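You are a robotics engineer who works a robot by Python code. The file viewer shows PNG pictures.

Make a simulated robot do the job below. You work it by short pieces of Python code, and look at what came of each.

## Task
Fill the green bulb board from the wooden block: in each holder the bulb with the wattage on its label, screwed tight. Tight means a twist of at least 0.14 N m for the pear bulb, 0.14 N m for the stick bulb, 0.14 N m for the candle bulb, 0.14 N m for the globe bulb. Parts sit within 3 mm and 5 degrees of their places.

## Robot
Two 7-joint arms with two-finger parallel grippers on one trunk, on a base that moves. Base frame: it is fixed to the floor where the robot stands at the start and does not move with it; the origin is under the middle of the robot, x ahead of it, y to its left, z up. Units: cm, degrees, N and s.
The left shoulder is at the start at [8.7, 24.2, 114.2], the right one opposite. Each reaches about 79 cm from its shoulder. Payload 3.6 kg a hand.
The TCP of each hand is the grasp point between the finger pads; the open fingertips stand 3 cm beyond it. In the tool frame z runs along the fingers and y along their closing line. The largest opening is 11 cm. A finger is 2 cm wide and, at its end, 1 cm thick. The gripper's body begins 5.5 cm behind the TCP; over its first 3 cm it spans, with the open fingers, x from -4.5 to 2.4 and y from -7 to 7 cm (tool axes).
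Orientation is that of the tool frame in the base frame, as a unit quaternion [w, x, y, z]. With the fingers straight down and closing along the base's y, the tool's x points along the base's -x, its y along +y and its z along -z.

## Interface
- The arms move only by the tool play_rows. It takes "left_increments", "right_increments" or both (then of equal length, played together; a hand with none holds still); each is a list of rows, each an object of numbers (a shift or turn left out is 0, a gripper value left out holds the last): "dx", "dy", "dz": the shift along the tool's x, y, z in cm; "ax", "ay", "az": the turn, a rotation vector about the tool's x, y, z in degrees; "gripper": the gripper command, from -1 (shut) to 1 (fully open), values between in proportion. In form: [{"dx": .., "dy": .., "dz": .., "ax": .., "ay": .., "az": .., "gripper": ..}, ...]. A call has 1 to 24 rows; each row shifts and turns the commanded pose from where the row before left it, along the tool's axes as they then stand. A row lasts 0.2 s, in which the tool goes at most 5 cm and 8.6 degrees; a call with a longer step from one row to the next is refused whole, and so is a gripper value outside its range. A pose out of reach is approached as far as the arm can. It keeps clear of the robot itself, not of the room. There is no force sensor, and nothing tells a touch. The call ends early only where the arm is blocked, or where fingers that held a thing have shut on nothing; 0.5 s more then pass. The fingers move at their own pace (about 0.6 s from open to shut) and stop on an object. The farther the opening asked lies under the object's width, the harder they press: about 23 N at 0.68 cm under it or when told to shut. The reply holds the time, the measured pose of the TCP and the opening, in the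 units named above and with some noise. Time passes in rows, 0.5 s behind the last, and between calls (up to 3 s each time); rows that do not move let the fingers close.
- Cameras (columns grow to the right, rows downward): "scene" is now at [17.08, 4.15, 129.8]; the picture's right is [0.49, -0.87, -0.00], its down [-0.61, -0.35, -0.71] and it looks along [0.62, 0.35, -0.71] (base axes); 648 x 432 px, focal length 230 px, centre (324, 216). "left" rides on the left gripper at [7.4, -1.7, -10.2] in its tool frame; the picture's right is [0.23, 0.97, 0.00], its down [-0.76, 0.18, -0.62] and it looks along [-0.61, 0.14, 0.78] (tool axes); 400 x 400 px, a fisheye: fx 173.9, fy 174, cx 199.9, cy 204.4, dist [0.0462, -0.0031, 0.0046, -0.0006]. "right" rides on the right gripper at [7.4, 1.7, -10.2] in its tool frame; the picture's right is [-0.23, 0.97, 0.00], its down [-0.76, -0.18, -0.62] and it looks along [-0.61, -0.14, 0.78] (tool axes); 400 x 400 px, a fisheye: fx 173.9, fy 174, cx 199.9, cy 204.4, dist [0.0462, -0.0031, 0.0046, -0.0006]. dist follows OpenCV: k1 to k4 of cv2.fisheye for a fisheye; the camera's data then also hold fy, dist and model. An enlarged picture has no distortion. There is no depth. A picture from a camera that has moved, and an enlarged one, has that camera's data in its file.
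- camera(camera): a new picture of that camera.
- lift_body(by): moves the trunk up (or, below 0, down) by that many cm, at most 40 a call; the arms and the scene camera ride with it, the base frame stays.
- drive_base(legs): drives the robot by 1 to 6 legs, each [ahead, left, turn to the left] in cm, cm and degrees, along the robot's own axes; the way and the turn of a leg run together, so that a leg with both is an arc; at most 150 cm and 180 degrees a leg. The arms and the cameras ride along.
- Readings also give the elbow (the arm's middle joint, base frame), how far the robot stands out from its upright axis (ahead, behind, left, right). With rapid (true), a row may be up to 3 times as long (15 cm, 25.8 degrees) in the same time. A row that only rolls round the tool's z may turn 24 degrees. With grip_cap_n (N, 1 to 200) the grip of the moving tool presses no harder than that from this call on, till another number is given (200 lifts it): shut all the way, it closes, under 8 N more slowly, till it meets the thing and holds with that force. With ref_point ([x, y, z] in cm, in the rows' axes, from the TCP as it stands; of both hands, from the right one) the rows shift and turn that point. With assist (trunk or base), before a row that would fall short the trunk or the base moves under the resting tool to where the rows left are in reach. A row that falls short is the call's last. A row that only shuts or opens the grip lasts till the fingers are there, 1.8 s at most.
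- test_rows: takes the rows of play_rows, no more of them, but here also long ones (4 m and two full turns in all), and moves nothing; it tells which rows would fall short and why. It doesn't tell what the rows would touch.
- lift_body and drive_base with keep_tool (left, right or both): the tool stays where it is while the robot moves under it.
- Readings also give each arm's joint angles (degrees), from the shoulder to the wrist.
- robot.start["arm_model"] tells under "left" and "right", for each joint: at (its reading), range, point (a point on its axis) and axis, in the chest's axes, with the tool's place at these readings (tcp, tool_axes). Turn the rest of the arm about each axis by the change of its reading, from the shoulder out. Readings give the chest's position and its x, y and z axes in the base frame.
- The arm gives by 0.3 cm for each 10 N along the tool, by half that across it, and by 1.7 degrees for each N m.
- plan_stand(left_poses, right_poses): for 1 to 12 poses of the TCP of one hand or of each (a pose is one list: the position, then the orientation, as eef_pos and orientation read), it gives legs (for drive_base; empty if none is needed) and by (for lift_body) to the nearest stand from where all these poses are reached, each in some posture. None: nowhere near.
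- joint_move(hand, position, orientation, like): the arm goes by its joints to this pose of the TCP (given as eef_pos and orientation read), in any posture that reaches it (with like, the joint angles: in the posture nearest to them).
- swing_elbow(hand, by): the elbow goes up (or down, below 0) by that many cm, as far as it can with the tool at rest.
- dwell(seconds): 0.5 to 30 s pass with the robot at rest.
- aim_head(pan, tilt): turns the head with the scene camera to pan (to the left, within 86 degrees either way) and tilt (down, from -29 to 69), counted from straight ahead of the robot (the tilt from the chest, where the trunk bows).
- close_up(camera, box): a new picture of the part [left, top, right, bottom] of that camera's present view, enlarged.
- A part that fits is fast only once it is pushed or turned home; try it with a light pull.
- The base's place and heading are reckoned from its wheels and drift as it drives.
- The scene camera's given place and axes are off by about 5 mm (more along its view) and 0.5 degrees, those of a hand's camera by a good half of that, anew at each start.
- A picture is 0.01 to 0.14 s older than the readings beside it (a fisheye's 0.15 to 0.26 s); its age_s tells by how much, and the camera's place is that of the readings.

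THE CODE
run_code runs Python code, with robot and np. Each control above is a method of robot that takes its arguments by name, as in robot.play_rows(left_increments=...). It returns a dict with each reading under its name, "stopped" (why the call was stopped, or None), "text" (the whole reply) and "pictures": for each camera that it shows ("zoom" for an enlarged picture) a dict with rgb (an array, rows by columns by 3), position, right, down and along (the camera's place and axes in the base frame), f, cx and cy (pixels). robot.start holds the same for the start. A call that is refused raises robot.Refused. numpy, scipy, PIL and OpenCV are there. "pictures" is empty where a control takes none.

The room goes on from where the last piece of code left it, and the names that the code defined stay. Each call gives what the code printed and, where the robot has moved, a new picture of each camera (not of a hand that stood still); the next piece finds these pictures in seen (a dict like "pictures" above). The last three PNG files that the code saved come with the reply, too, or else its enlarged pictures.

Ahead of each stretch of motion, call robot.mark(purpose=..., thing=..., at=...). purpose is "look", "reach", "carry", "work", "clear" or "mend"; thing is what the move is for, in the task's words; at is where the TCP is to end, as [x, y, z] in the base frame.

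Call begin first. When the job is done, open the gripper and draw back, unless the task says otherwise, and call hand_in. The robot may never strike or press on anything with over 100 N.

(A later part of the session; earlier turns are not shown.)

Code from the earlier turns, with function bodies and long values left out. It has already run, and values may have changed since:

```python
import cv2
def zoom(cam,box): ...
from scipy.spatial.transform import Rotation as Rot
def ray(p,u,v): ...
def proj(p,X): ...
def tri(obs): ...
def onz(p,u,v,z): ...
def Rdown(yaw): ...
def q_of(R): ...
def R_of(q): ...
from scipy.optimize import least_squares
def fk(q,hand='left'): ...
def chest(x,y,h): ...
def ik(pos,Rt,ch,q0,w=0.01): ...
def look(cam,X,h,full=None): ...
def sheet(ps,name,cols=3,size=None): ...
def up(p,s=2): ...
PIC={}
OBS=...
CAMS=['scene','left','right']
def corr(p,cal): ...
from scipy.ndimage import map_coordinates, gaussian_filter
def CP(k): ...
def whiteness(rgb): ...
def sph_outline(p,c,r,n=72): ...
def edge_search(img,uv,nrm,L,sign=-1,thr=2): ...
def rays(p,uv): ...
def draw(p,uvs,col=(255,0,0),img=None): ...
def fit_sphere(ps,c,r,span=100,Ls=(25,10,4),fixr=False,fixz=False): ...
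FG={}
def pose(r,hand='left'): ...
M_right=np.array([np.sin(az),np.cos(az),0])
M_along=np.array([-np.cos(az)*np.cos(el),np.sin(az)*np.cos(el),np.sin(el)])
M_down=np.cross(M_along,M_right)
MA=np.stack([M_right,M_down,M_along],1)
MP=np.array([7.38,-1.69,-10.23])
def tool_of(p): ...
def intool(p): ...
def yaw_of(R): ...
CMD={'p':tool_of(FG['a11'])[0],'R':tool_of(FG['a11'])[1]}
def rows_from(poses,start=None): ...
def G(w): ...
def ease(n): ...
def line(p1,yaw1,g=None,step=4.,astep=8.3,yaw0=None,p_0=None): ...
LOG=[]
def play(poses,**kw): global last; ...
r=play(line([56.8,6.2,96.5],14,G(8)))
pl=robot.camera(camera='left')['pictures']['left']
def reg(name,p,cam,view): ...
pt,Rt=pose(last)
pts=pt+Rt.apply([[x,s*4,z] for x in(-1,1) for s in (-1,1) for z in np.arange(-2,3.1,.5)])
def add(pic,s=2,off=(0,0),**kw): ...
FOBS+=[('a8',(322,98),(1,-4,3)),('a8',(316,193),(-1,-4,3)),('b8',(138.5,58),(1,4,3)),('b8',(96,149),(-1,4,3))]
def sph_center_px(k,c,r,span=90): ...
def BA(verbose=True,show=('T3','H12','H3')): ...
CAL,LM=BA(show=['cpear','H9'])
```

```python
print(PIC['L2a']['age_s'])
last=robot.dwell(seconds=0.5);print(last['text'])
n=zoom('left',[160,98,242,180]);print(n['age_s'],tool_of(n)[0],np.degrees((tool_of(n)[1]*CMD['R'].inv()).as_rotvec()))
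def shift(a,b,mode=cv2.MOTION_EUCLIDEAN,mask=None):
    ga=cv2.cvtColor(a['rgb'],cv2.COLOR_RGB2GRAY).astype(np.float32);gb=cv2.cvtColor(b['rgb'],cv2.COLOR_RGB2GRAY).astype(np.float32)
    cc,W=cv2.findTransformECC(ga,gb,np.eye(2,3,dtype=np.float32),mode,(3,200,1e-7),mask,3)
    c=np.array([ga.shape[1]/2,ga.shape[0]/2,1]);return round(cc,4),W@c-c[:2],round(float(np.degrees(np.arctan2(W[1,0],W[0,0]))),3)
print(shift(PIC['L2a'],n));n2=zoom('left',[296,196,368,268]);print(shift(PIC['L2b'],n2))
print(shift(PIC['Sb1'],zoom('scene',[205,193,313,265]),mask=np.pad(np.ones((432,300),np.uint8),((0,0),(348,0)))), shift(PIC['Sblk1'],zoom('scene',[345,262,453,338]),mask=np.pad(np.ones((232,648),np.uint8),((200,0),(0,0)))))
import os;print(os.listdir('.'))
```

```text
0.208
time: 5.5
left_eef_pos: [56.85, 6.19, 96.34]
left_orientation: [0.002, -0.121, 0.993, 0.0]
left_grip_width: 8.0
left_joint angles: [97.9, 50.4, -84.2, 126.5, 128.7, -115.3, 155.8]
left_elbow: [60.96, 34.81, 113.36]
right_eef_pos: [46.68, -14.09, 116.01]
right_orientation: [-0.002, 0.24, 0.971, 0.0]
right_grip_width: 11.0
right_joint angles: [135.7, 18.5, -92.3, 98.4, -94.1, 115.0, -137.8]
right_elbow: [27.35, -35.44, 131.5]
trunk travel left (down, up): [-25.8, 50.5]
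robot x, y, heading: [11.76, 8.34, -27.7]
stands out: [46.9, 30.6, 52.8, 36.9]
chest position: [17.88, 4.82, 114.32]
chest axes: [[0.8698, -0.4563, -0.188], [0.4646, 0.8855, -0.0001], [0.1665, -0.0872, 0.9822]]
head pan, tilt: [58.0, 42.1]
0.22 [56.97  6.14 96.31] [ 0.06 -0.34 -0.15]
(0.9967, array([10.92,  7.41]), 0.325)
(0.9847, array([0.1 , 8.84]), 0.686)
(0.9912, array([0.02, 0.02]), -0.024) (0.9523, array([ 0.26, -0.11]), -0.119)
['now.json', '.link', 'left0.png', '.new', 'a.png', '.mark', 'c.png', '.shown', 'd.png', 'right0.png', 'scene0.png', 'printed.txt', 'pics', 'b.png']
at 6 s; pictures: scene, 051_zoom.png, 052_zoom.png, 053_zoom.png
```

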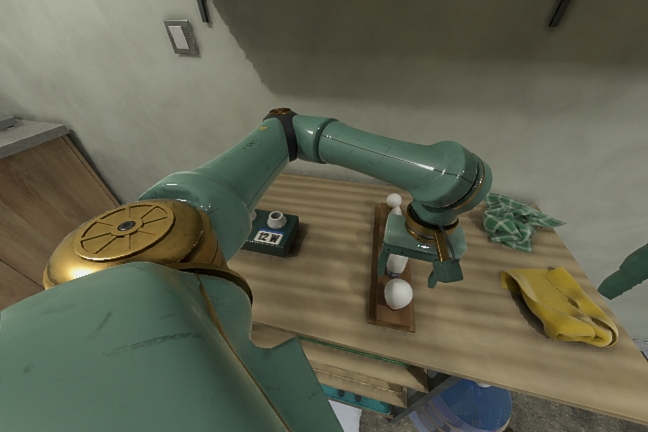

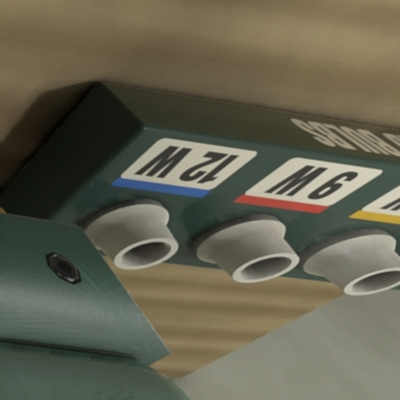

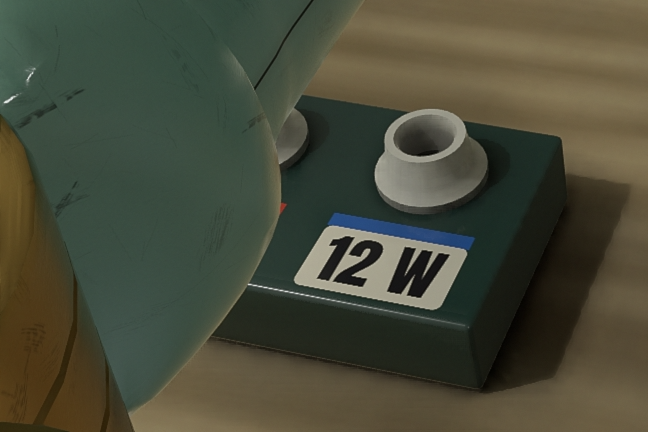

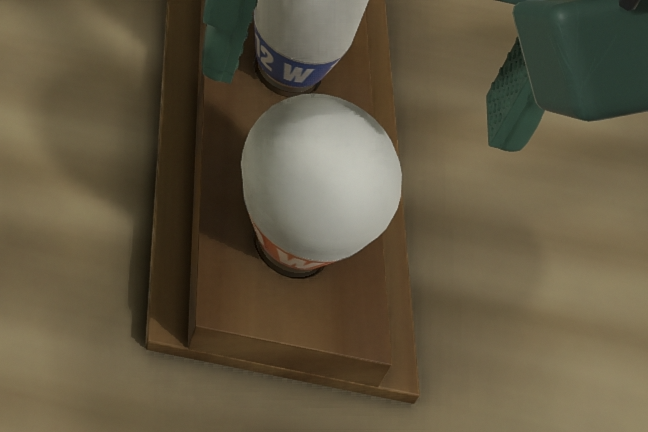

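View /workdir/runs/start0/d.png

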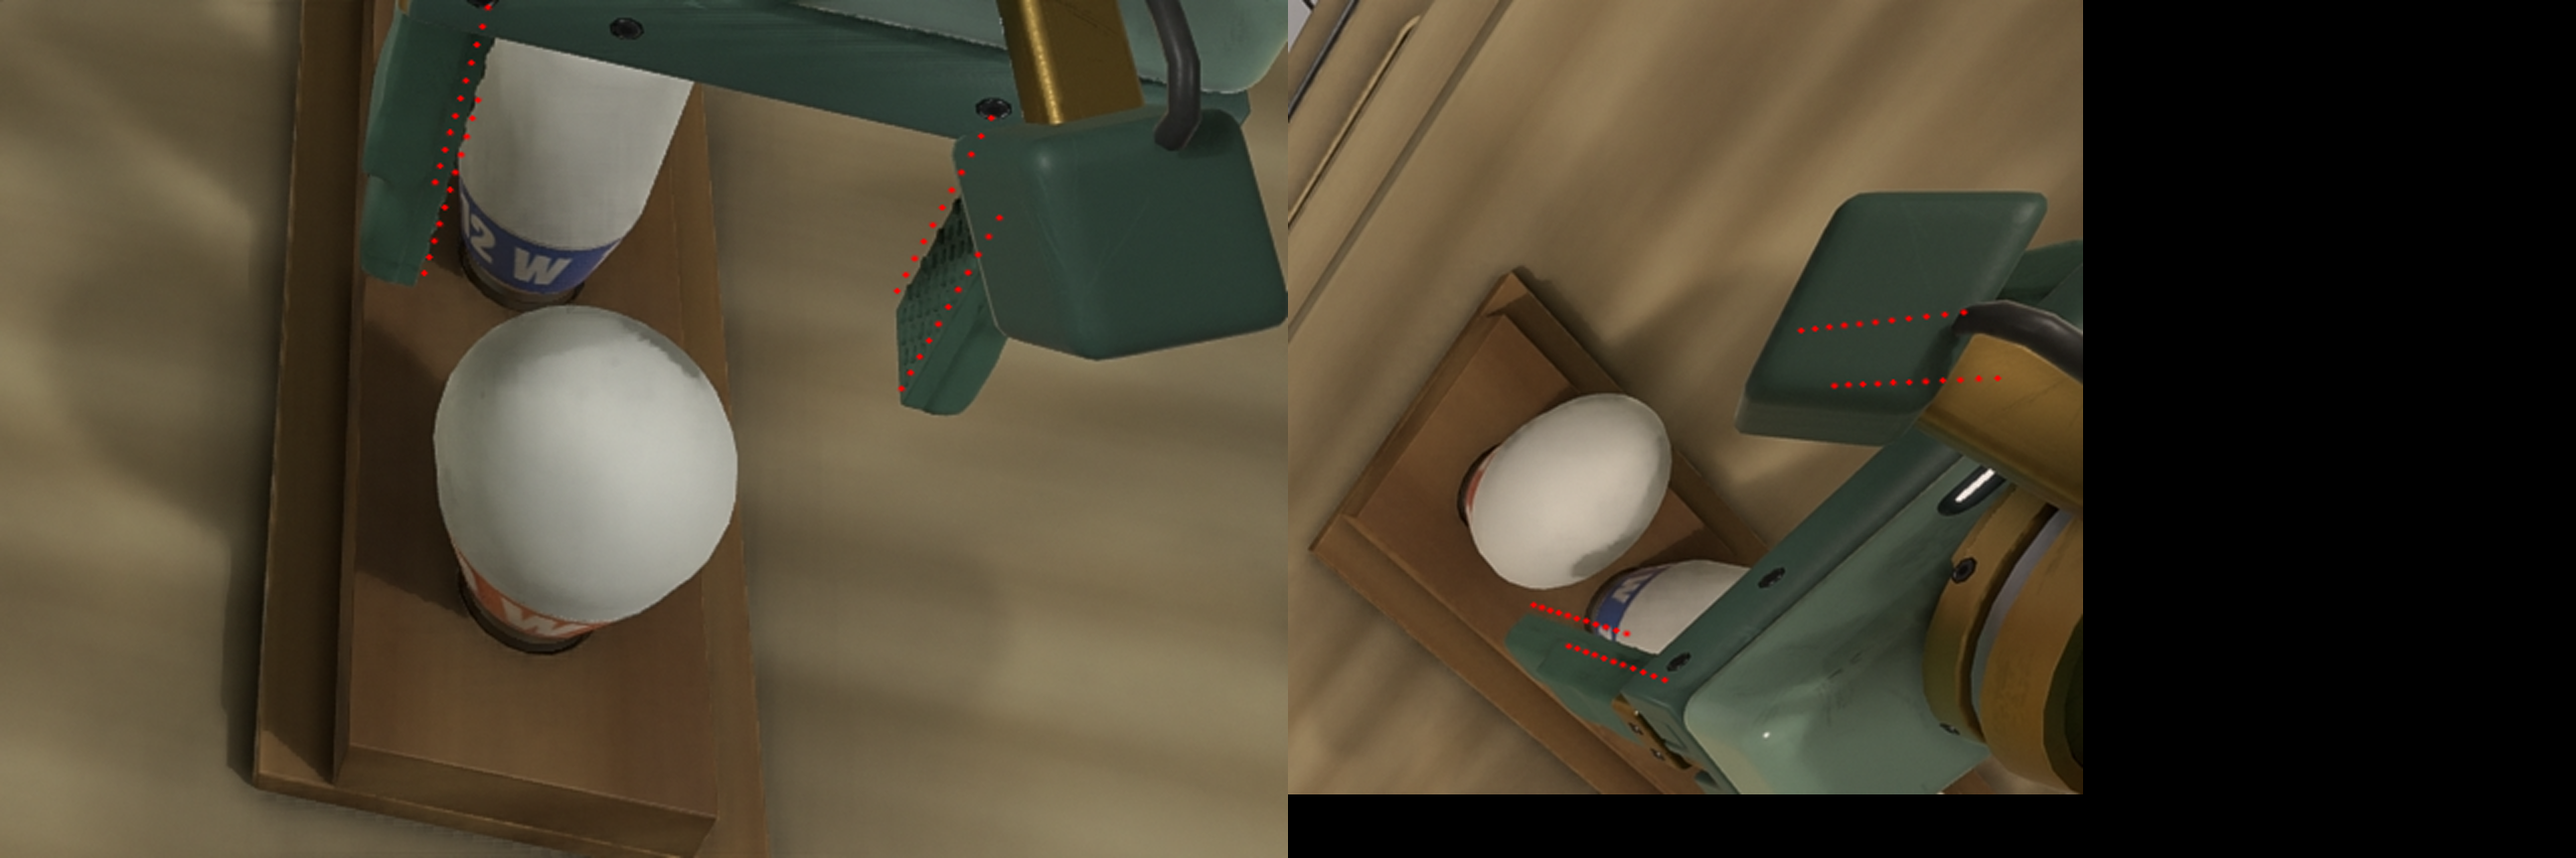

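```python
MAr=np.stack([M_right*[-1,1,1],M_down*[1,-1,1],M_along*[1,-1,1]],1);MPr=MP*[1,-1,1]
def setpose(p,pm,Rm):
    a,m=(MA,MP) if p['cam']=='left' else (MAr,MPr)
    A=Rm.as_matrix()@a;p.update(position=pm+Rm.apply(m),right=A[:,0],down=A[:,1],along=A[:,2],tool=(pm,Rm))
def reg(name,p,cam,view):
    p=dict(p,cam=cam,view=view,stand=1)
    if cam!='scene': setpose(p,*pose(last,cam))
    else: p.update({k:PIC['Sb1'][k] for k in ['position','right','down','along']})
    PIC[name]=p;return p
for k,p in PIC.items():
    if p['view'] in('left0','right0'): setpose(p,*pose(robot.start,p['cam']))
    if p['view']=='left1': setpose(p,np.array([58.28,20.89,107.85]),R_of([0,.238,.971,0]))
    if p['view']=='right1': setpose(p,*pose(last,'right'))
def track(a,b,uv,h=22,S=25):
    ga=cv2.copyMakeBorder(a['rgb'],60,60,60,60,cv2.BORDER_REPLICATE);gb=cv2.copyMakeBorder(b['rgb'],60,60,60,60,cv2.BORDER_REPLICATE)
    u,v=int(uv[0])+60,int(uv[1])+60
    m=cv2.matchTemplate(gb[v-h-S:v+h+S,u-h-S:u+h+S],ga[v-h:v+h,u-h:u+h],cv2.TM_CCOEFF_NORMED)
    m=cv2.resize(m,None,fx=5,fy=5,interpolation=cv2.INTER_CUBIC);j,i=np.unravel_index(m.argmax(),m.shape)
    return (uv[0]+(i-2)/5-S,uv[1]+(j-2)/5-S)
for k,new in [('L2a',n),('L2b',n2)]:
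    for nm in OBS:
        if k in OBS[nm] and nm!='cpear':
            t=track(PIC[k],new,OBS[nm][k]);print(nm,OBS[nm][k],t);OBS[nm][k]=t
    reg(k,new,'left','left2')
CAL['v']['left2']=np.zeros(6)
OBS['cpear']['L2a']=sph_center_px('L2a',LM['cpear'],2.8,170)
CAL,LM=BA(show=['cpear','H9'])
x,e,im=fit_sphere([CP(k) for k in ['L2a','Lblk1','Sblk1']],LM['cpear'],2.78,Ls=(6,3));print(x,e)
sheet([draw(CP('S2a'),proj(CP('S2a'),pts))]+im,'e.png',2)
```

```text
T1 (326.0, 97.5) (np.float64(337.4), np.float64(105.5))
T2 (90.0, 61.0) (np.float64(102.6), np.float64(65.8))
P1 (362.0, 93.0) (np.float64(372.8), np.float64(101.2))
P2 (48.0, 44.0) (np.float64(59.599999999999994), np.float64(48.400000000000006))
SBL (203.0, 188.5) (np.float64(203.6), np.float64(197.5))
SBR (110.0, 178.0) (np.float64(111.4), np.float64(186.0))
SRR (233.5, 192.5) (np.float64(233.89999999999998), np.float64(201.9))
SRL (322.0, 203.5) (np.float64(321.6), np.float64(213.9))
SYR (350.0, 206.5) (np.float64(349.4), np.float64(217.1))
H12 (146.0, 244.5) (np.float64(145.6), np.float64(252.89999999999998))
H9 (266.5, 258.0) (np.float64(265.1), np.float64(267.6))
T1 [51.97  8.31 82.06] ('Rblk1', 0.19)
T2 [54.27  1.64 82.07] ('Lblk1', 0.08)
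T3 [90.22 21.23 82.06] ('Rblk2', 0.09)
T4 [92.63 14.58 82.06] ('b', 0.03)
P1 [51.5   9.77 80.09] ('Rblk1', 0.13)
P2 [54.76  0.22 80.09] ('Rblk1', 0.06)
P3 [89.72 22.61 80.09] ('Rblk2', 0.07)
P4 [93.13 13.21 80.09] ('b', 0.1)
SBL [58.71 45.98 84.49] ('g', 0.08)
SBR [60.78 39.2  84.49] ('h', 0.05)
SRR [57.98 48.27 84.49] ('h', 0.06)
SRL [56.   55.15 84.49] ('L2b', 0.08)
SYR [55.19 57.43 84.49] ('Sb1', 0.04)
SYL [53.11 64.26 84.49] ('i', 0.03)
SGR [52.47 66.57 84.49] ('i', 0.05)
H12 [63.14 43.69 86.95] ('g', 0.09)
H9 [60.43 52.9  86.95] ('g', 0.09)
H5 [57.46 62.03 86.95] ('e', 0.05)
H3 [54.8  71.2  86.94] ('i', 0.1)
cpear [56.91  6.26 87.57] ('Rblk1', 0.09)
43.86126352399819 {'scene': array([ 0.58, -0.36, -0.87, -0.05,  0.17,  0.03]), 'left': array([-0.11, -0.03,  0.27,  0.1 ,  0.08, -0.24]), 'right': array([ 0.04,  0.09,  0.09, -0.2 ,  0.14,  0.2 ])} [-0.11  0.17  0.27] [-0.04  0.07  0.15  0.01]
sd [0.04 0.08 0.13 0.12 0.12 0.08] {'cpear': array([0.09, 0.06, 0.18]), 'H9': array([0.12, 0.19, 0.21])}
{'left0': array([ 0.01,  0.01, -0.02, -0.01,  0.01,  0.01]), 'left1': array([ 0.05, -0.03,  0.03,  0.02,  0.09,  0.02]), 'left2': array([-0.04, -0.02,  0.  ,  0.03, -0.06, -0.02])}
[56.92  6.27 87.51  2.79] 0.00874898737646257
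at 6 s; pictures: e.png
```

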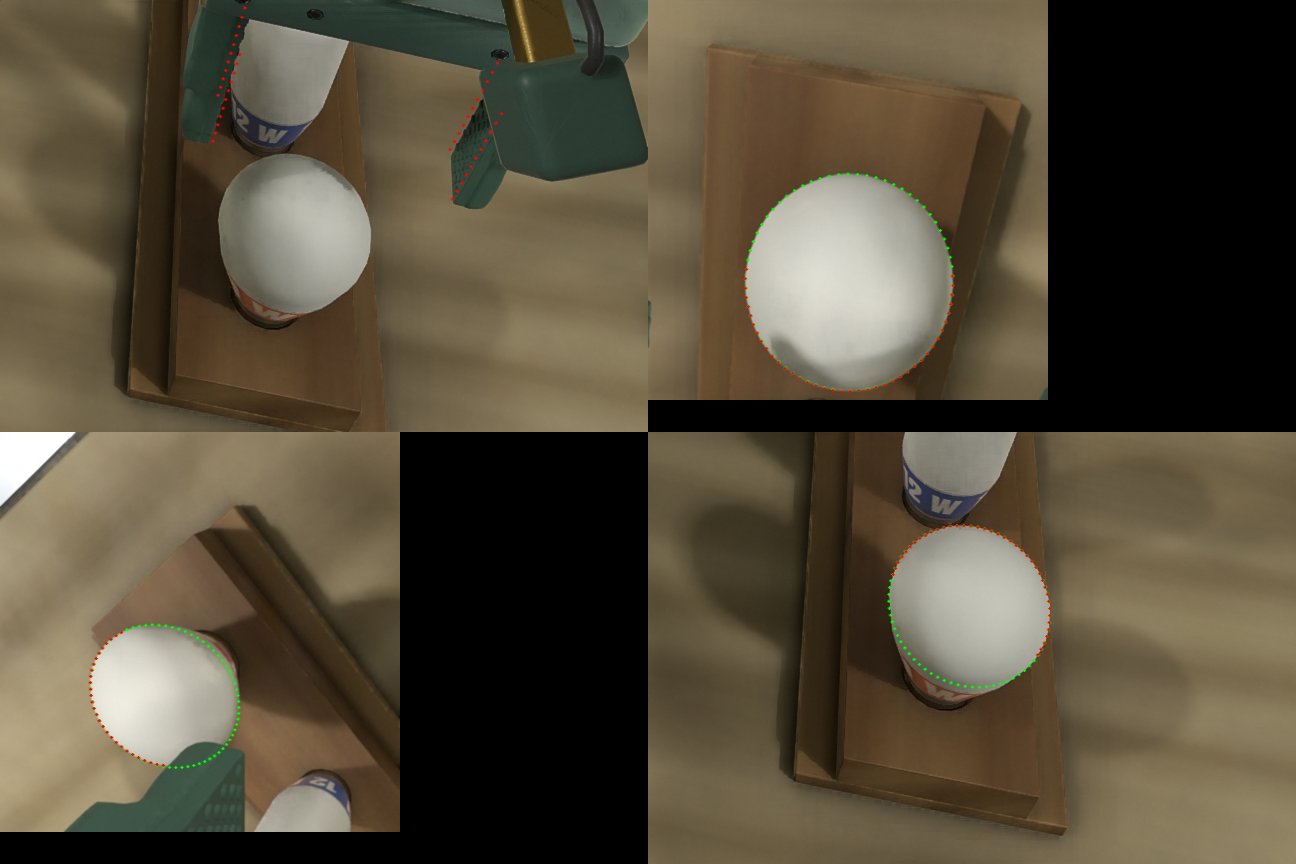

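```python
def sync():
    p,R=pose(last);CMD.update(p=p,R=R)
def hold(ps,n=1,g=None): return ps+[(ps[-1][0],ps[-1][1],g)]*n
sync()
robot.mark(purpose='reach',thing='pear bulb (9 W)',at=[56.92,6.27,88.1])
r=play(hold(line([56.92,6.27,88.1],14,step=3),1,-1),grip_cap_n=10)
p=reg('L3a',zoom('left',[145,135,265,255]),'left','left3')
pt,Rt=pose(last)
x,e,im=fit_sphere([CP('L3a')],[56.92,6.27,87.53],2.79,span=130,Ls=(15,6,3),fixr=True);print(x,e,'in tool',Rt.inv().apply(x[:3]-pt))
reg('S3a',zoom('scene',[345,262,453,338]),'scene','scene1')
sheet(im+[PIC['S3a']],'g1.png',2)
```

```text
t 8.5 stopped None pos [56.77  6.2  88.22] err [-0.15 -0.07  0.12] roterr [-0.04  0.34  0.14] yaw 14.1 w 5.34 q [84.0, 50.0, -84.5, 124.6, 112.5, -109.4, 151.3] base [11.76, 8.34, -27.7] chest [17.88, 4.83, 114.33]
[56.85  6.23 87.59  2.79] 0.003911158863434849 in tool [-0.08  0.01  0.63]
at 9 s; pictures: scene, left, g1.png
```

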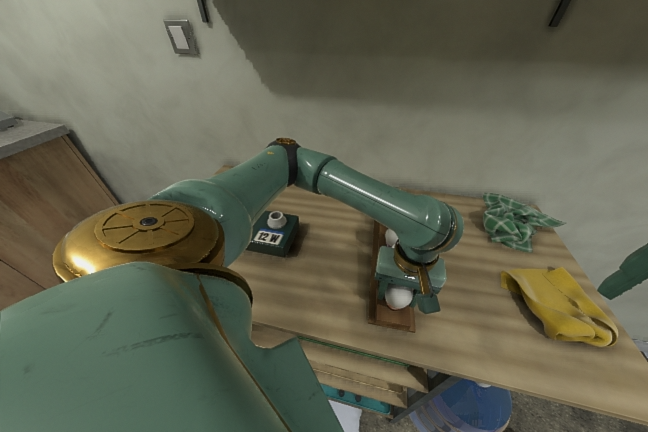

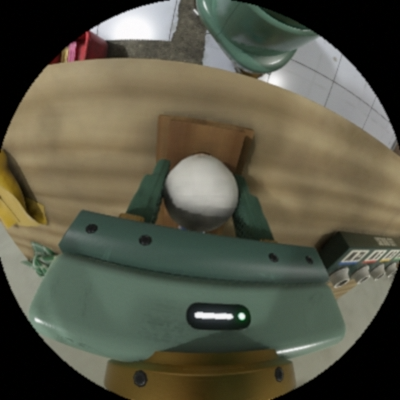

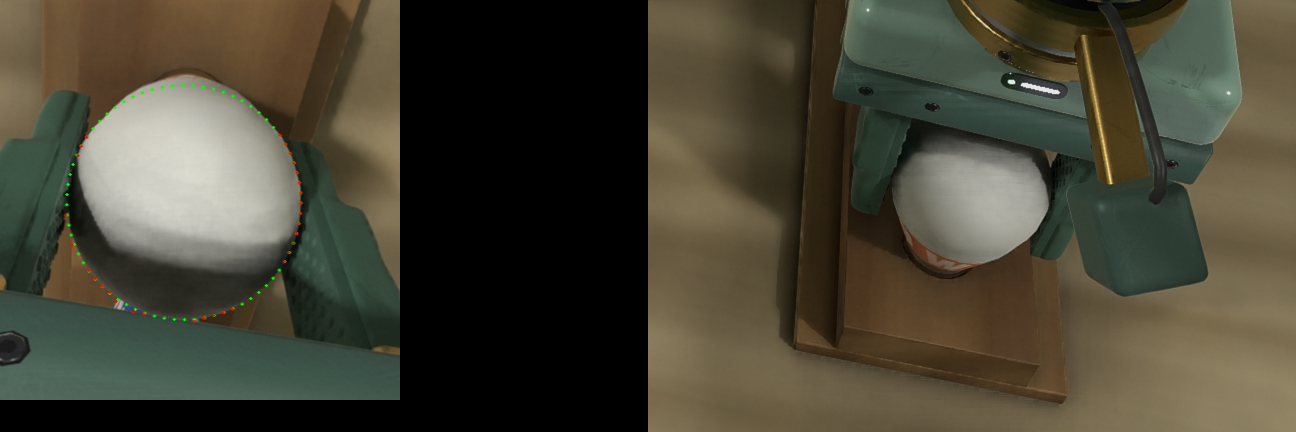

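```python
def path(wps,g=None,step=4.3,astep=8.3,cut=.3):
    # wps: [x,y,z,yaw]; corners rounded, resampled to rows
    W=np.array([np.r_[CMD['p'],YAW[0]]]+[np.array(w,float) for w in wps])
    for it in range(4):
        N=[W[0]]
        for i in range(1,len(W)-1):
            N+=[W[i]+(W[i-1]-W[i])*(cut if it==0 else .25),W[i]+(W[i+1]-W[i])*(cut if it==0 else .25)]
        W=np.array(N+[W[-1]])
    d=np.diff(W,axis=0);c=np.r_[0,np.cumsum(np.maximum(np.linalg.norm(d[:,:3],axis=1)/step,np.abs(d[:,3])/astep))]
    n=1
    while np.diff(np.r_[0,ease(n)]).max()*c[-1]>1: n+=1
    out=np.stack([np.interp(ease(n)*c[-1],c,W[:,k]) for k in range(4)],1)
    gs=g if callable(g) else (lambda s:g)
    return [(o[:3],Rdown(o[3]),gs((i+1)/n)) for i,o in enumerate(out)]
YAW=[14.]
ps=hold(path([[56.92,6.27,93,14],[56.9,10,99,18],[59.9,48,100,116],[60.43,52.9,97.3,122]]),2)
for p_ in ps: print(p_[0],round(yaw_of(p_[1])))
t=robot.test_rows(left_increments=rows_from(ps));print(len(ps),t['text'])
if t.get('every row is in reach') is not None and 'every row' in t['text']:
    robot.mark(purpose='carry',thing='pear bulb (9 W)',at=[60.43,52.9,94])
    r=play(ps);YAW[0]=122;print(r['text'])
```

```text
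[56.92  6.3  90.54] 14
[56.91  7.33 94.46] 15
[57.01 10.06 97.1 ] 20
[57.23 13.38 97.93] 28
[57.46 16.61 98.48] 36
[57.69 19.78 98.89] 44
[57.93 22.9  99.19] 51
[58.16 26.   99.39] 59
[58.4  29.06 99.5 ] 67
[58.65 32.13 99.56] 75
[58.9  35.23 99.59] 83
[59.15 38.37 99.57] 91
[59.41 41.56 99.5 ] 99
[59.68 44.82 99.36] 106
[59.97 48.25 99.02] 114
[60.26 51.29 98.17] 120
[60.43 52.9  97.3 ] 122
[60.43 52.9  97.3 ] 122
[60.43 52.9  97.3 ] 122
19 every row is in reach
t 12.8 stopped None pos [60.28 52.89 97.58] err [-0.15 -0.01  0.28] roterr [-0.04  0.16  0.  ] yaw 122.0 w 5.34 q [69.1, 124.8, -73.3, 107.1, 130.9, -90.2, 159.4] base [11.76, 8.34, -27.7] chest [17.86, 4.86, 114.37]
time: 12.8
left_eef_pos: [60.28, 52.89, 97.58]
left_orientation: [0.001, 0.875, -0.485, -0.001]
left_grip_width: 5.34
left_joint angles: [69.1, 124.8, -73.3, 107.1, 130.9, -90.2, 159.4]
left_elbow: [32.33, 55.13, 122.97]
right_eef_pos: [46.68, -14.06, 116.02]
right_orientation: [-0.002, 0.241, 0.971, 0.0]
right_grip_width: 11.0
right_joint angles: [135.7, 18.5, -92.4, 98.5, -94.0, 114.9, -137.7]
right_elbow: [27.35, -35.44, 131.5]
left joints allow a turn about the tool's z of: [360.0, -50.0]
trunk travel left (down, up): [-25.8, 50.5]
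robot x, y, heading: [11.76, 8.34, -27.7]
stands out: [46.9, 30.6, 68.3, 36.9]
chest position: [17.86, 4.86, 114.37]
chest axes: [[0.8699, -0.4563, -0.1874], [0.4645, 0.8856, -0.0003], [0.1661, -0.0868, 0.9823]]
head pan, tilt: [58.0, 42.1]
at 13 s; pictures: scene, left
```

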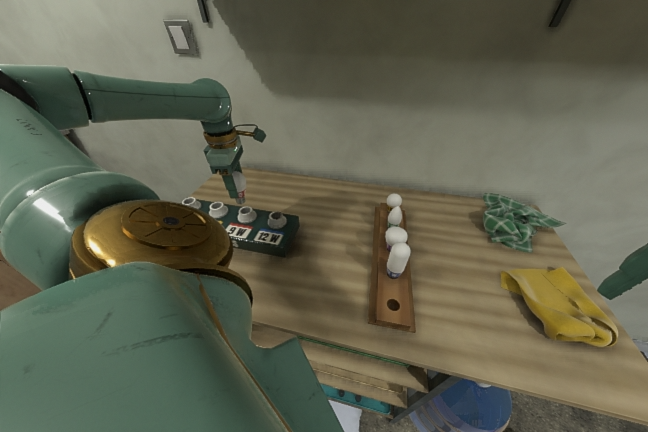

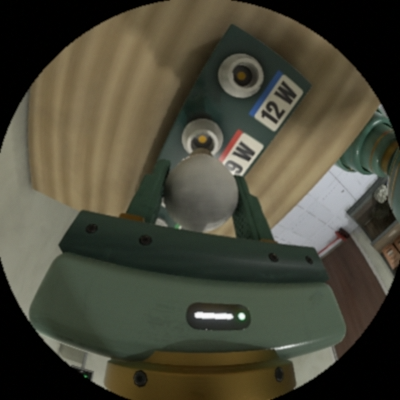

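```python
reg('L4a',zoom('left',[166,108,238,180]),'left','left4')
reg('L4b',zoom('left',[210,46,300,136]),'left','left4')
reg('L4c',zoom('left',[145,135,265,255]),'left','left4')
reg('S4a',zoom('scene',[185,160,293,232]),'scene','scene1')
reg('S4b',zoom('scene',[170,180,278,252]),'scene','scene1')
reg('S4c',zoom('scene',[205,193,313,265]),'scene','scene1')
reg('S4d',zoom('scene',[345,262,453,338]),'scene','scene1')
print(shift(PIC['Sb1'],PIC['S4c'],mask=np.pad(np.ones((432,300),np.uint8),((0,0),(348,0)))))
sheet([up(PIC['L4a']),up(PIC['L4b'])],'h1.png',2)
sheet([up(PIC['S4a'])],'h2.png',1)
sheet([PIC['S4b'],PIC['S4d']],'h3.png',2)
```

```text
(0.9216, array([1.08, 0.38]), 0.12)
at 13 s; pictures: h1.png, h2.png, h3.png
```

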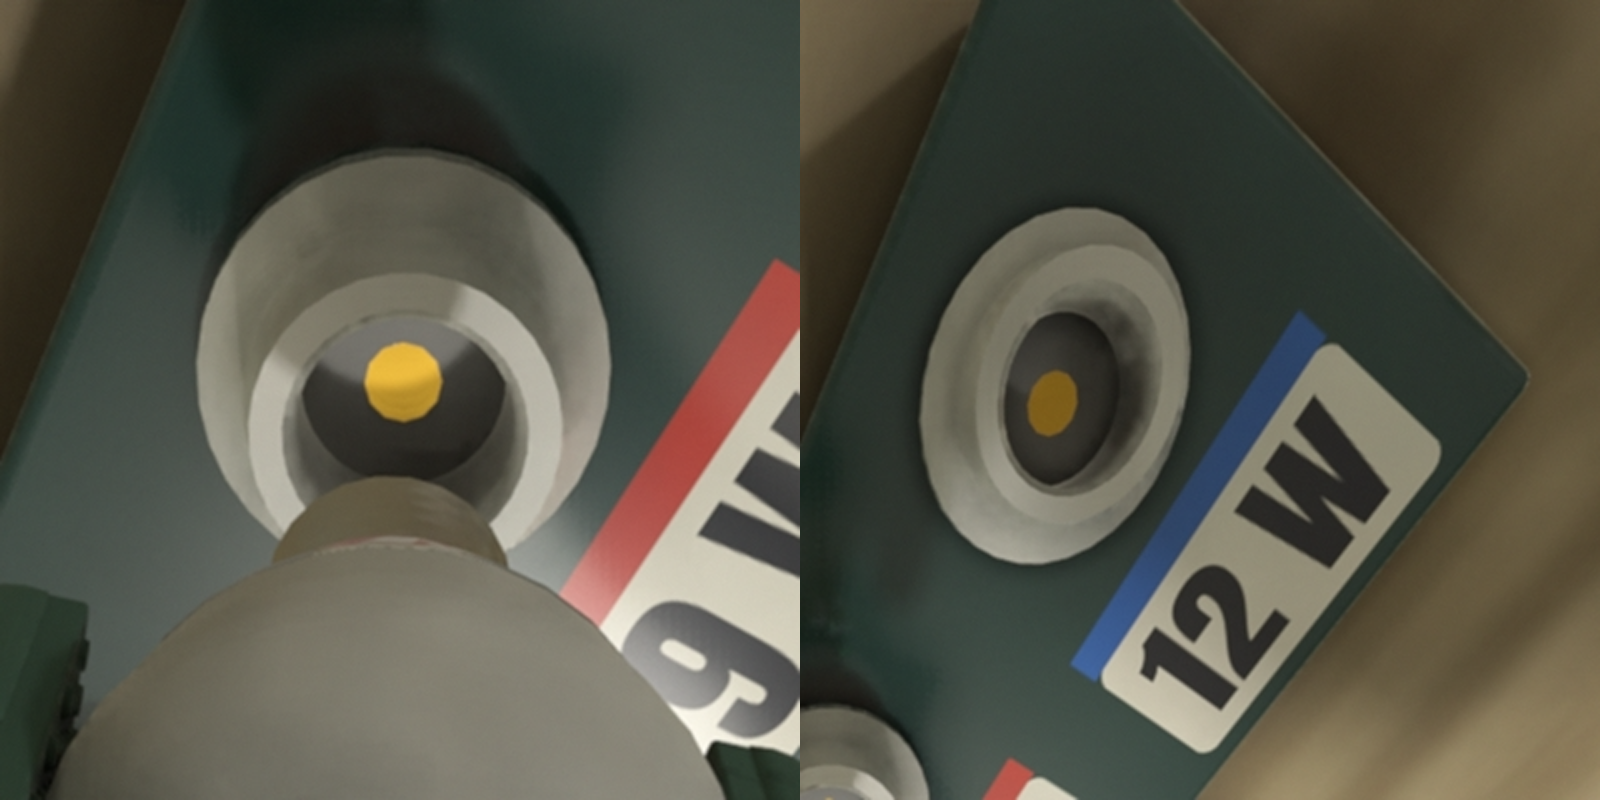

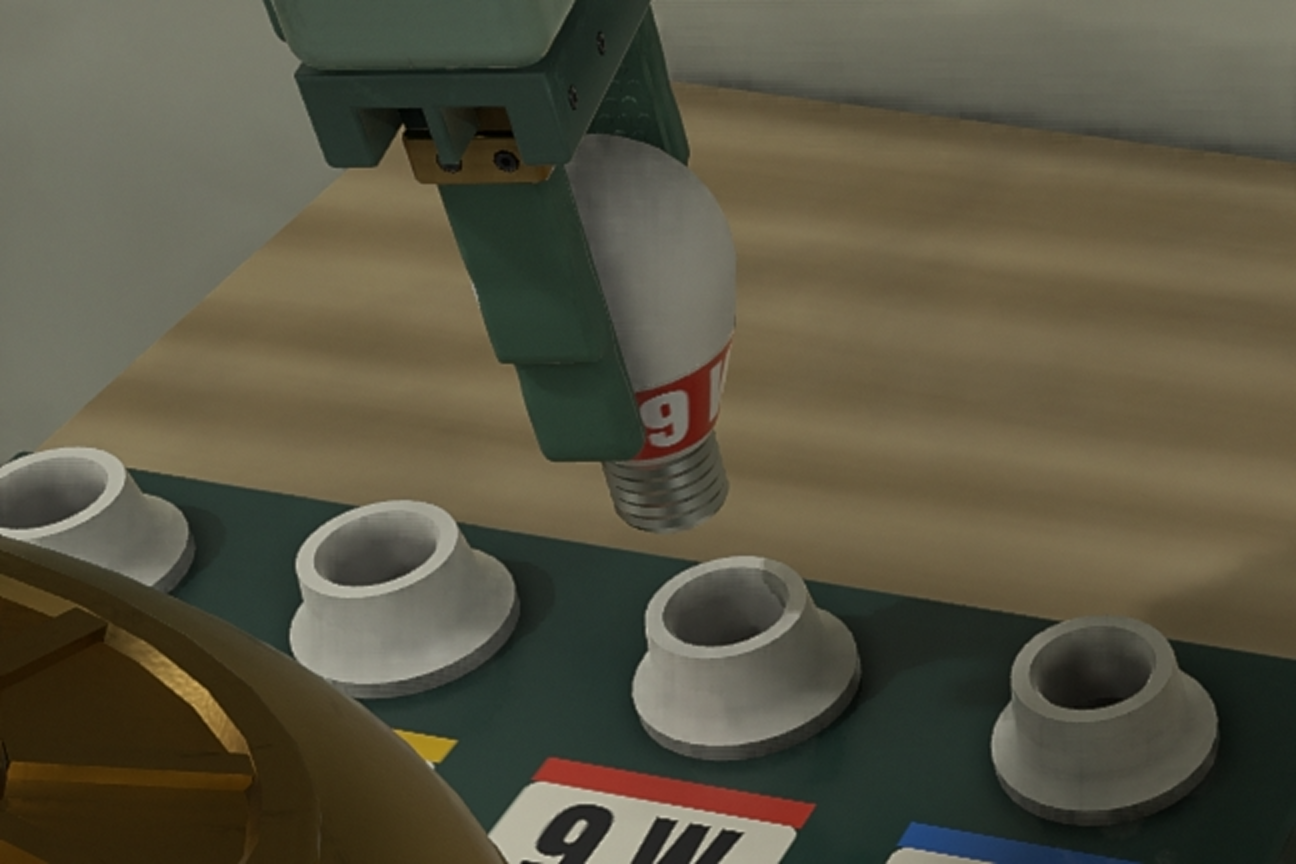

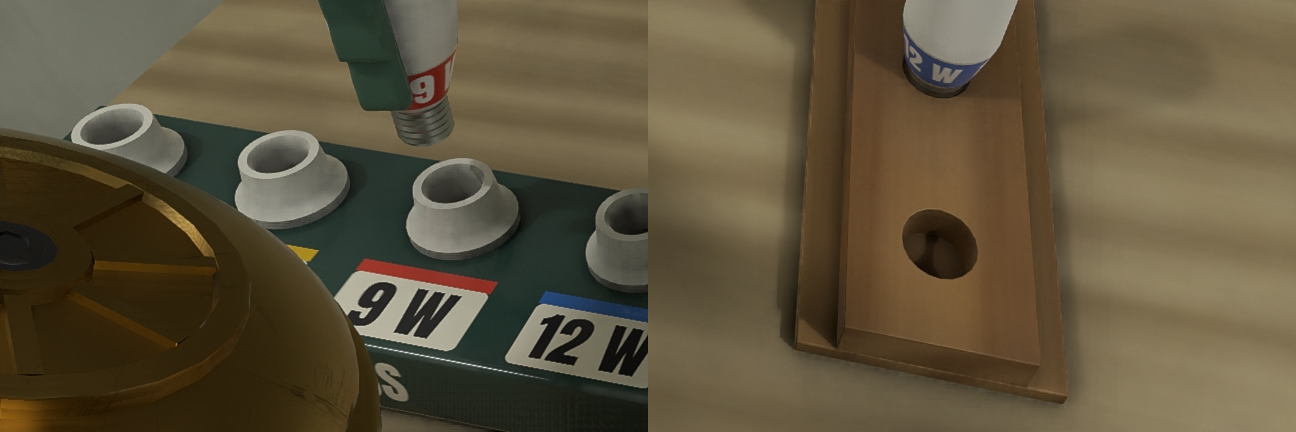

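```python
def circ(c,r,n=72,t=None):
    t=np.linspace(-np.pi,np.pi,n,endpoint=False) if t is None else t
    return np.array(c)+r*np.stack([np.cos(t),np.sin(t),0*t],1)
def gray(p): return gaussian_filter(p['rgb'].astype(float).mean(2),.7)
def fit_circle(ps,c,r,sign=1,Ls=(8,4,3),free=(0,1,3),arcs=None,thr=1.5):
    x=np.r_[c,r].astype(float);free=list(free)
    for L in Ls:
        E=[]
        for i,p in enumerate(ps):
            a0=np.arctan2(*(p['position']-x[:3])[[1,0]]);sp=np.radians(180 if arcs is None else arcs[i])
            t=a0+np.linspace(-sp,sp,72)
            uv=proj(p,circ(x[:3],x[3],t=t));n=proj(p,circ(x[:3],x[3]+.02,t=t))-uv
            tg=proj(p,circ(x[:3],x[3],t=t+.01))-uv;tg/=np.linalg.norm(tg,axis=1,keepdims=True);n-=tg*(n*tg).sum(1,keepdims=True);n/=np.linalg.norm(n,axis=1,keepdims=True)
            E.append(edge_search(gray(p),uv,n,L,sign=sign,thr=thr))
        def f(y):
            z=x.copy();z[free]=y;out=[]
            for p,e in zip(ps,E):
                d=rays(p,e);X=p['position']+d*((z[2]-p['position'][2])/d[:,2])[:,None];out.append(np.linalg.norm(X-z[:3],axis=1)-z[3])
            return np.concatenate(out)
        s=least_squares(f,x[free],loss='cauchy',f_scale=.006*L);x[free]=s.x
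    return x,round(float(np.median(np.abs(s.fun))),3),[draw(p,e,img=draw(p,proj(p,circ(x[:3],x[3])),(0,255,0))) for p,e in zip(ps,E)]
for k in ['S4a','S4b','S4c','S4d']: PIC[k]['cx']+=0.8;PIC[k]['cy']+=0.5
add('L4b',off=(800,0),SBR=(1301,311),SBL=(1070,664),SRR=(1010,758))
add('L4a',SRR=(777,258),H9=(405,433));add('L4b',off=(800,0),H12=(1083,387))
add('S4b',s=1,H3=(113,125),H5=(279,154),H9=(453,183));add('S4a',H12=(1093,668))
ims=[]
for h in ['H12','H9','H5','H3']:
    for k in list(OBS[h]):
        if k in('e',): del OBS[h][k];continue
        p=CP(k);c=onz(p,*OBS[h][k],86.95)
        x,e,im=fit_circle([p],c,1.43,Ls=(4,3,3));uv=proj(p,x[:3])[0]
        print(h,k,x,e,uv-OBS[h][k])
        if np.linalg.norm(uv-OBS[h][k])<4: OBS[h][k]=tuple(uv)
        if k[:2]=='L4': ims+=im
CAL,LM=BA(show=['H9','H3'])
pt,Rt=pose(last)
x,e,im=fit_circle([CP('L4a'),CP('S4a')],LM['H9'],1.43,free=(0,1,2,3),Ls=(4,3));print('H9',x,e)
x,e,im=fit_sphere([CP('L4c')],pt+[0,0,-.63],2.79,span=130,Ls=(6,3),fixr=True);print('sphere',x,e,Rt.inv().apply(x[:3]-pt));ims+=im
x,e,im=fit_circle([CP('L4a'),CP('S4a')],pt+[0,0,-8.1],1.3,sign=0,free=(0,1,2,3),arcs=[70,70],Ls=(8,4,3),thr=1);print('cap',x,e,Rt.inv().apply(x[:3]-pt));ims+=im
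sheet(ims,'i1.png',3)
```

```text
H12 h [63.22 43.7  86.95  1.5 ] 0.006 [ 1.35 -0.03]
H12 g [63.28 43.79 86.95  1.48] 0.001 [-0.82  0.77]
H12 Sb1 [63.25 43.71 86.95  1.49] 0.007 [ 0.28 -0.91]
H12 Lb1 [63.19 43.7  86.95  1.49] 0.001 [0.1  1.57]
H12 L2b [63.24 43.82 86.95  1.47] 0.003 [0.12 1.4 ]
H12 L4b [63.07 43.16 86.95  1.46] 0.015 [-0.23  3.22]
H12 S4a [63.26 43.7  86.95  1.49] 0.002 [-0.09 -0.45]
H9 h [60.43 52.86 86.95  1.49] 0.005 [-0.18  0.55]
H9 g [60.48 52.95 86.95  1.49] 0.001 [-0.62  1.42]
H9 Sb1 [60.47 52.88 86.95  1.49] 0.001 [-0.09 -0.36]
H9 Lb2 [60.4  52.94 86.95  1.46] 0.002 [ 0.71 -0.91]
H9 L2b [60.44 53.01 86.95  1.47] 0.003 [0.35 0.8 ]
H9 L4a [60.33 52.41 86.95  1.51] 0.005 [0.09 3.19]
H9 S4b [60.48 52.86 86.95  1.49] 0.002 [0.12 0.08]
H5 Lb2 [57.59 62.16 86.95  1.48] 0.001 [0.55 1.36]
H5 S4b [57.71 62.03 86.95  1.49] 0.001 [-0.4   0.01]
H3 i [54.89 71.18 86.95  1.49] 0.006 [-0.3   0.56]
H3 k [54.99 71.17 86.95  1.47] 0.001 [-2.5   2.33]
H3 S4b [54.94 71.19 86.95  1.49] 0.001 [-0.7   1.32]
T1 [52.09  8.36 81.92] ('Rblk1', 0.19)
T2 [54.39  1.71 81.92] ('a', 0.08)
T3 [90.3  21.3  81.91] ('b', 0.08)
T4 [92.75 14.67 81.91] ('b', 0.05)
P1 [51.62  9.83 79.9 ] ('Rblk1', 0.14)
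P2 [54.89  0.29 79.92] ('a', 0.07)
P3 [89.85 22.69 79.89] ('Sblk2', 0.07)
P4 [93.5  13.35 79.84] ('b', 0.18)
SBL [58.68 45.79 84.53] ('j', 0.07)
SBR [60.71 39.06 84.53] ('Lb1', 0.06)
SRR [57.95 48.1  84.52] ('Lb2', 0.07)
SRL [55.95 54.9  84.53] ('L2b', 0.09)
SYR [55.15 57.18 84.53] ('Sb1', 0.04)
SYL [53.09 63.93 84.53] ('i', 0.03)
SGR [52.45 66.23 84.53] ('i', 0.03)
H12 [63.03 43.4  87.16] ('L2b', 0.07)
H9 [60.29 52.47 87.16] ('h', 0.06)
H5 [57.5  61.58 87.17] ('S4b', 0.06)
H3 [54.65 70.38 87.21] ('S4b', 0.09)
cpear [57.01  6.32 87.42] ('Rblk1', 0.12)
57.393782764437915 {'scene': array([ 0.59, -0.2 , -0.56,  0.04,  0.13, -0.01]), 'left': array([-0.14, -0.12,  0.5 , -0.01,  0.22, -0.29]), 'right': array([ 0.18,  0.03,  0.17, -0.23,  0.13,  0.11])} [-0.04  0.13  0.22] [-0.05  0.02  0.23  0.  ]
sd [0.04 0.09 0.13 0.11 0.12 0.08] {'H9': array([0.06, 0.07, 0.17]), 'H3': array([0.11, 0.16, 0.17])}
{'left0': array([-0.01, -0.02,  0.  ,  0.04, -0.04, -0.  ]), 'left1': array([ 0.04, -0.08,  0.03,  0.04,  0.1 ,  0.03]), 'left2': array([-0.04, -0.  , -0.01, -0.01, -0.03, -0.04]), 'left4': array([-0.01,  0.06,  0.01, -0.07,  0.01, -0.03])}
H9 [60.3  52.47 87.14  1.48] 0.003
sphere [60.12 53.08 96.75  2.79] 0.004740933574728601 [-0.24  0.03  0.83]
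cap [60.49 52.89 89.04  1.1 ] 0.025 [ 0.11 -0.2   8.54]
at 13 s; pictures: i1.png
```

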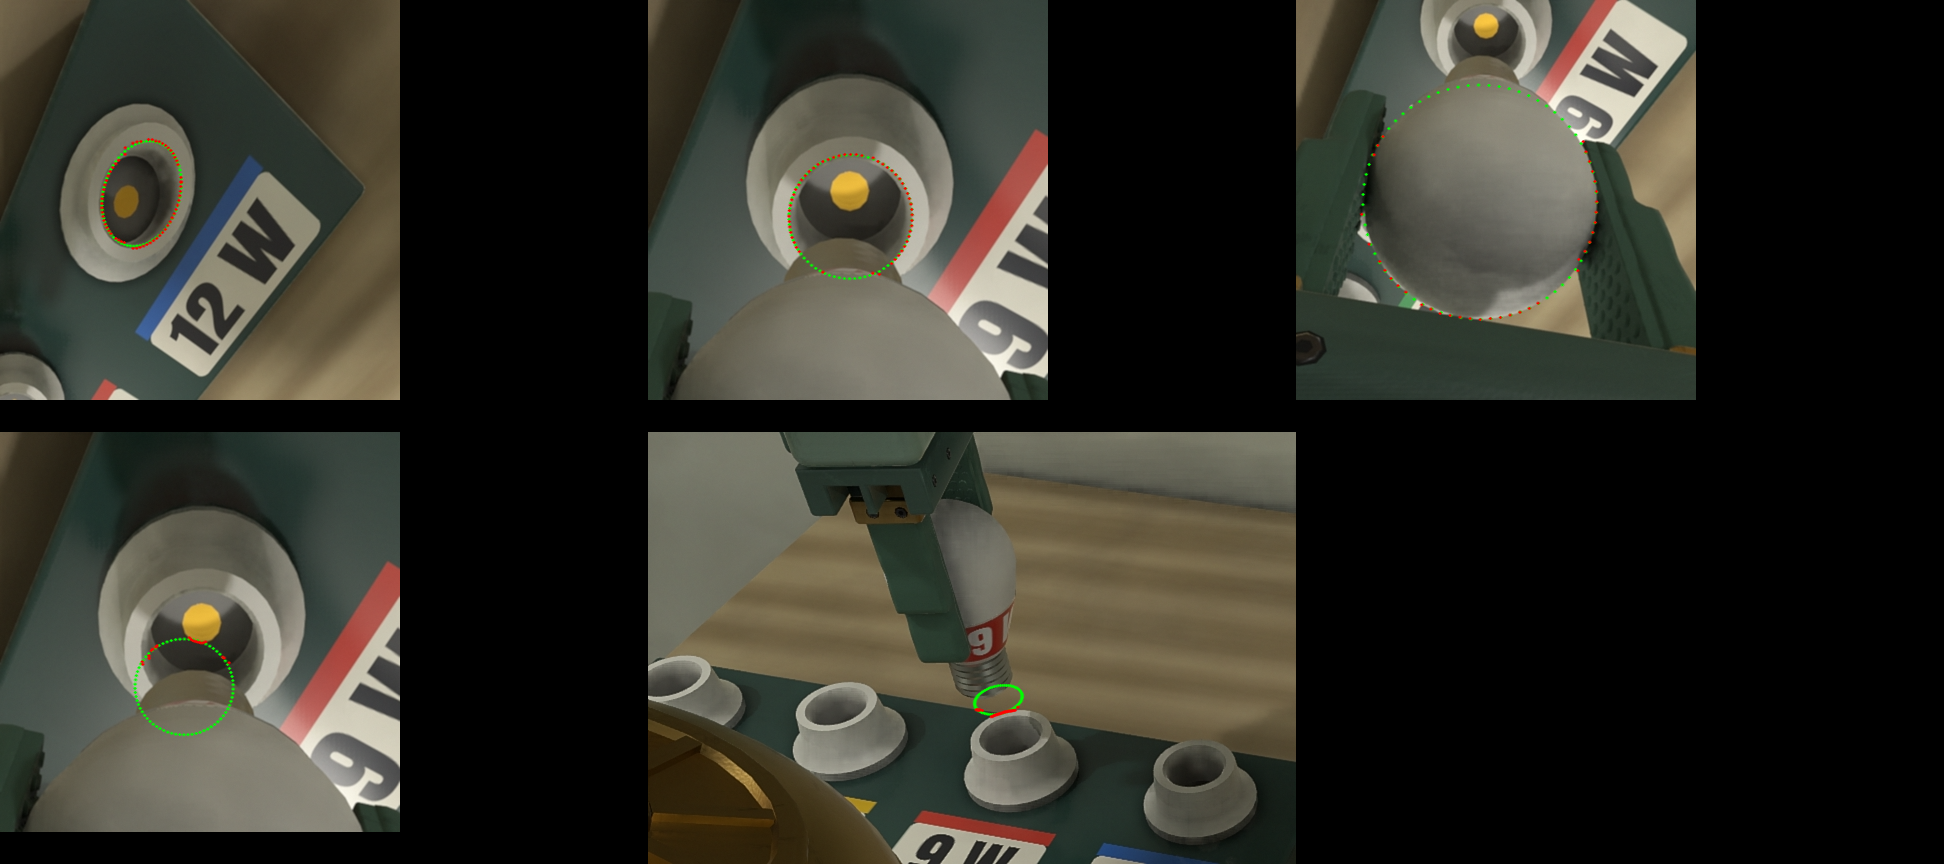

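```python
ims=[]
x,e,im=fit_circle([CP('L4a'),CP('S4a')],pt+Rt.apply([-.25,0,7.3]),1.3,sign=0,free=(0,1,2,3),arcs=[55,70],Ls=(10,5,3),thr=1);print('cap',x,e,Rt.inv().apply(x[:3]-pt));ims+=im
xc=x.copy()
x,e,im=fit_sphere([CP('L4c'),CP('S4a')],pt+Rt.apply([-.2,0,.8]),2.79,span=100,Ls=(6,3));print('sphere',x,e,Rt.inv().apply(x[:3]-pt));ims+=im
pts=pt+Rt.apply([[a,s*2.67,z] for a in(-1,1) for s in (-1,1) for z in np.arange(-2,3.1,.5)])
ims[-1]=draw(CP('S4a'),proj(CP('S4a'),pts),(255,255,0),ims[-1])
x,e,im=fit_circle([CP('L4a')],[60.3,52.47,85.2],.5,sign=-1,free=(0,1,3),Ls=(10,5,3));print('contact',x,e)
print(tri([(CP('L4a'),*proj(CP('L4a'),x[:3])[0])]+[(dict(position=np.array([60.3,52.47,120]),right=np.array([1,0,0]),down=np.array([0,-1,0]),along=np.array([0,0,-1]),f=1,cx=0,cy=0),0,0)]))
x,e,im=fit_circle([CP('S4d')],[57,6.3,81.92],1.45,Ls=(8,4,3));print('hole',x,e)
sheet([up(i,1.5) for i in ims],'j1.png',2)
```

```text
cap [60.09 52.97 90.52  1.3 ] 0.008 [-0.17  0.1   7.06]
sphere [60.21 53.   96.91  2.75] 0.007005189254858379 [-0.13 -0.    0.67]
contact [60.34 52.42 85.2   0.49] 0.006
(array([60.3 , 52.46, 85.  ]), [0.01, 0.01])
hole [57.12  6.32 81.92  1.43] 0.008
at 13 s; pictures: j1.png
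```

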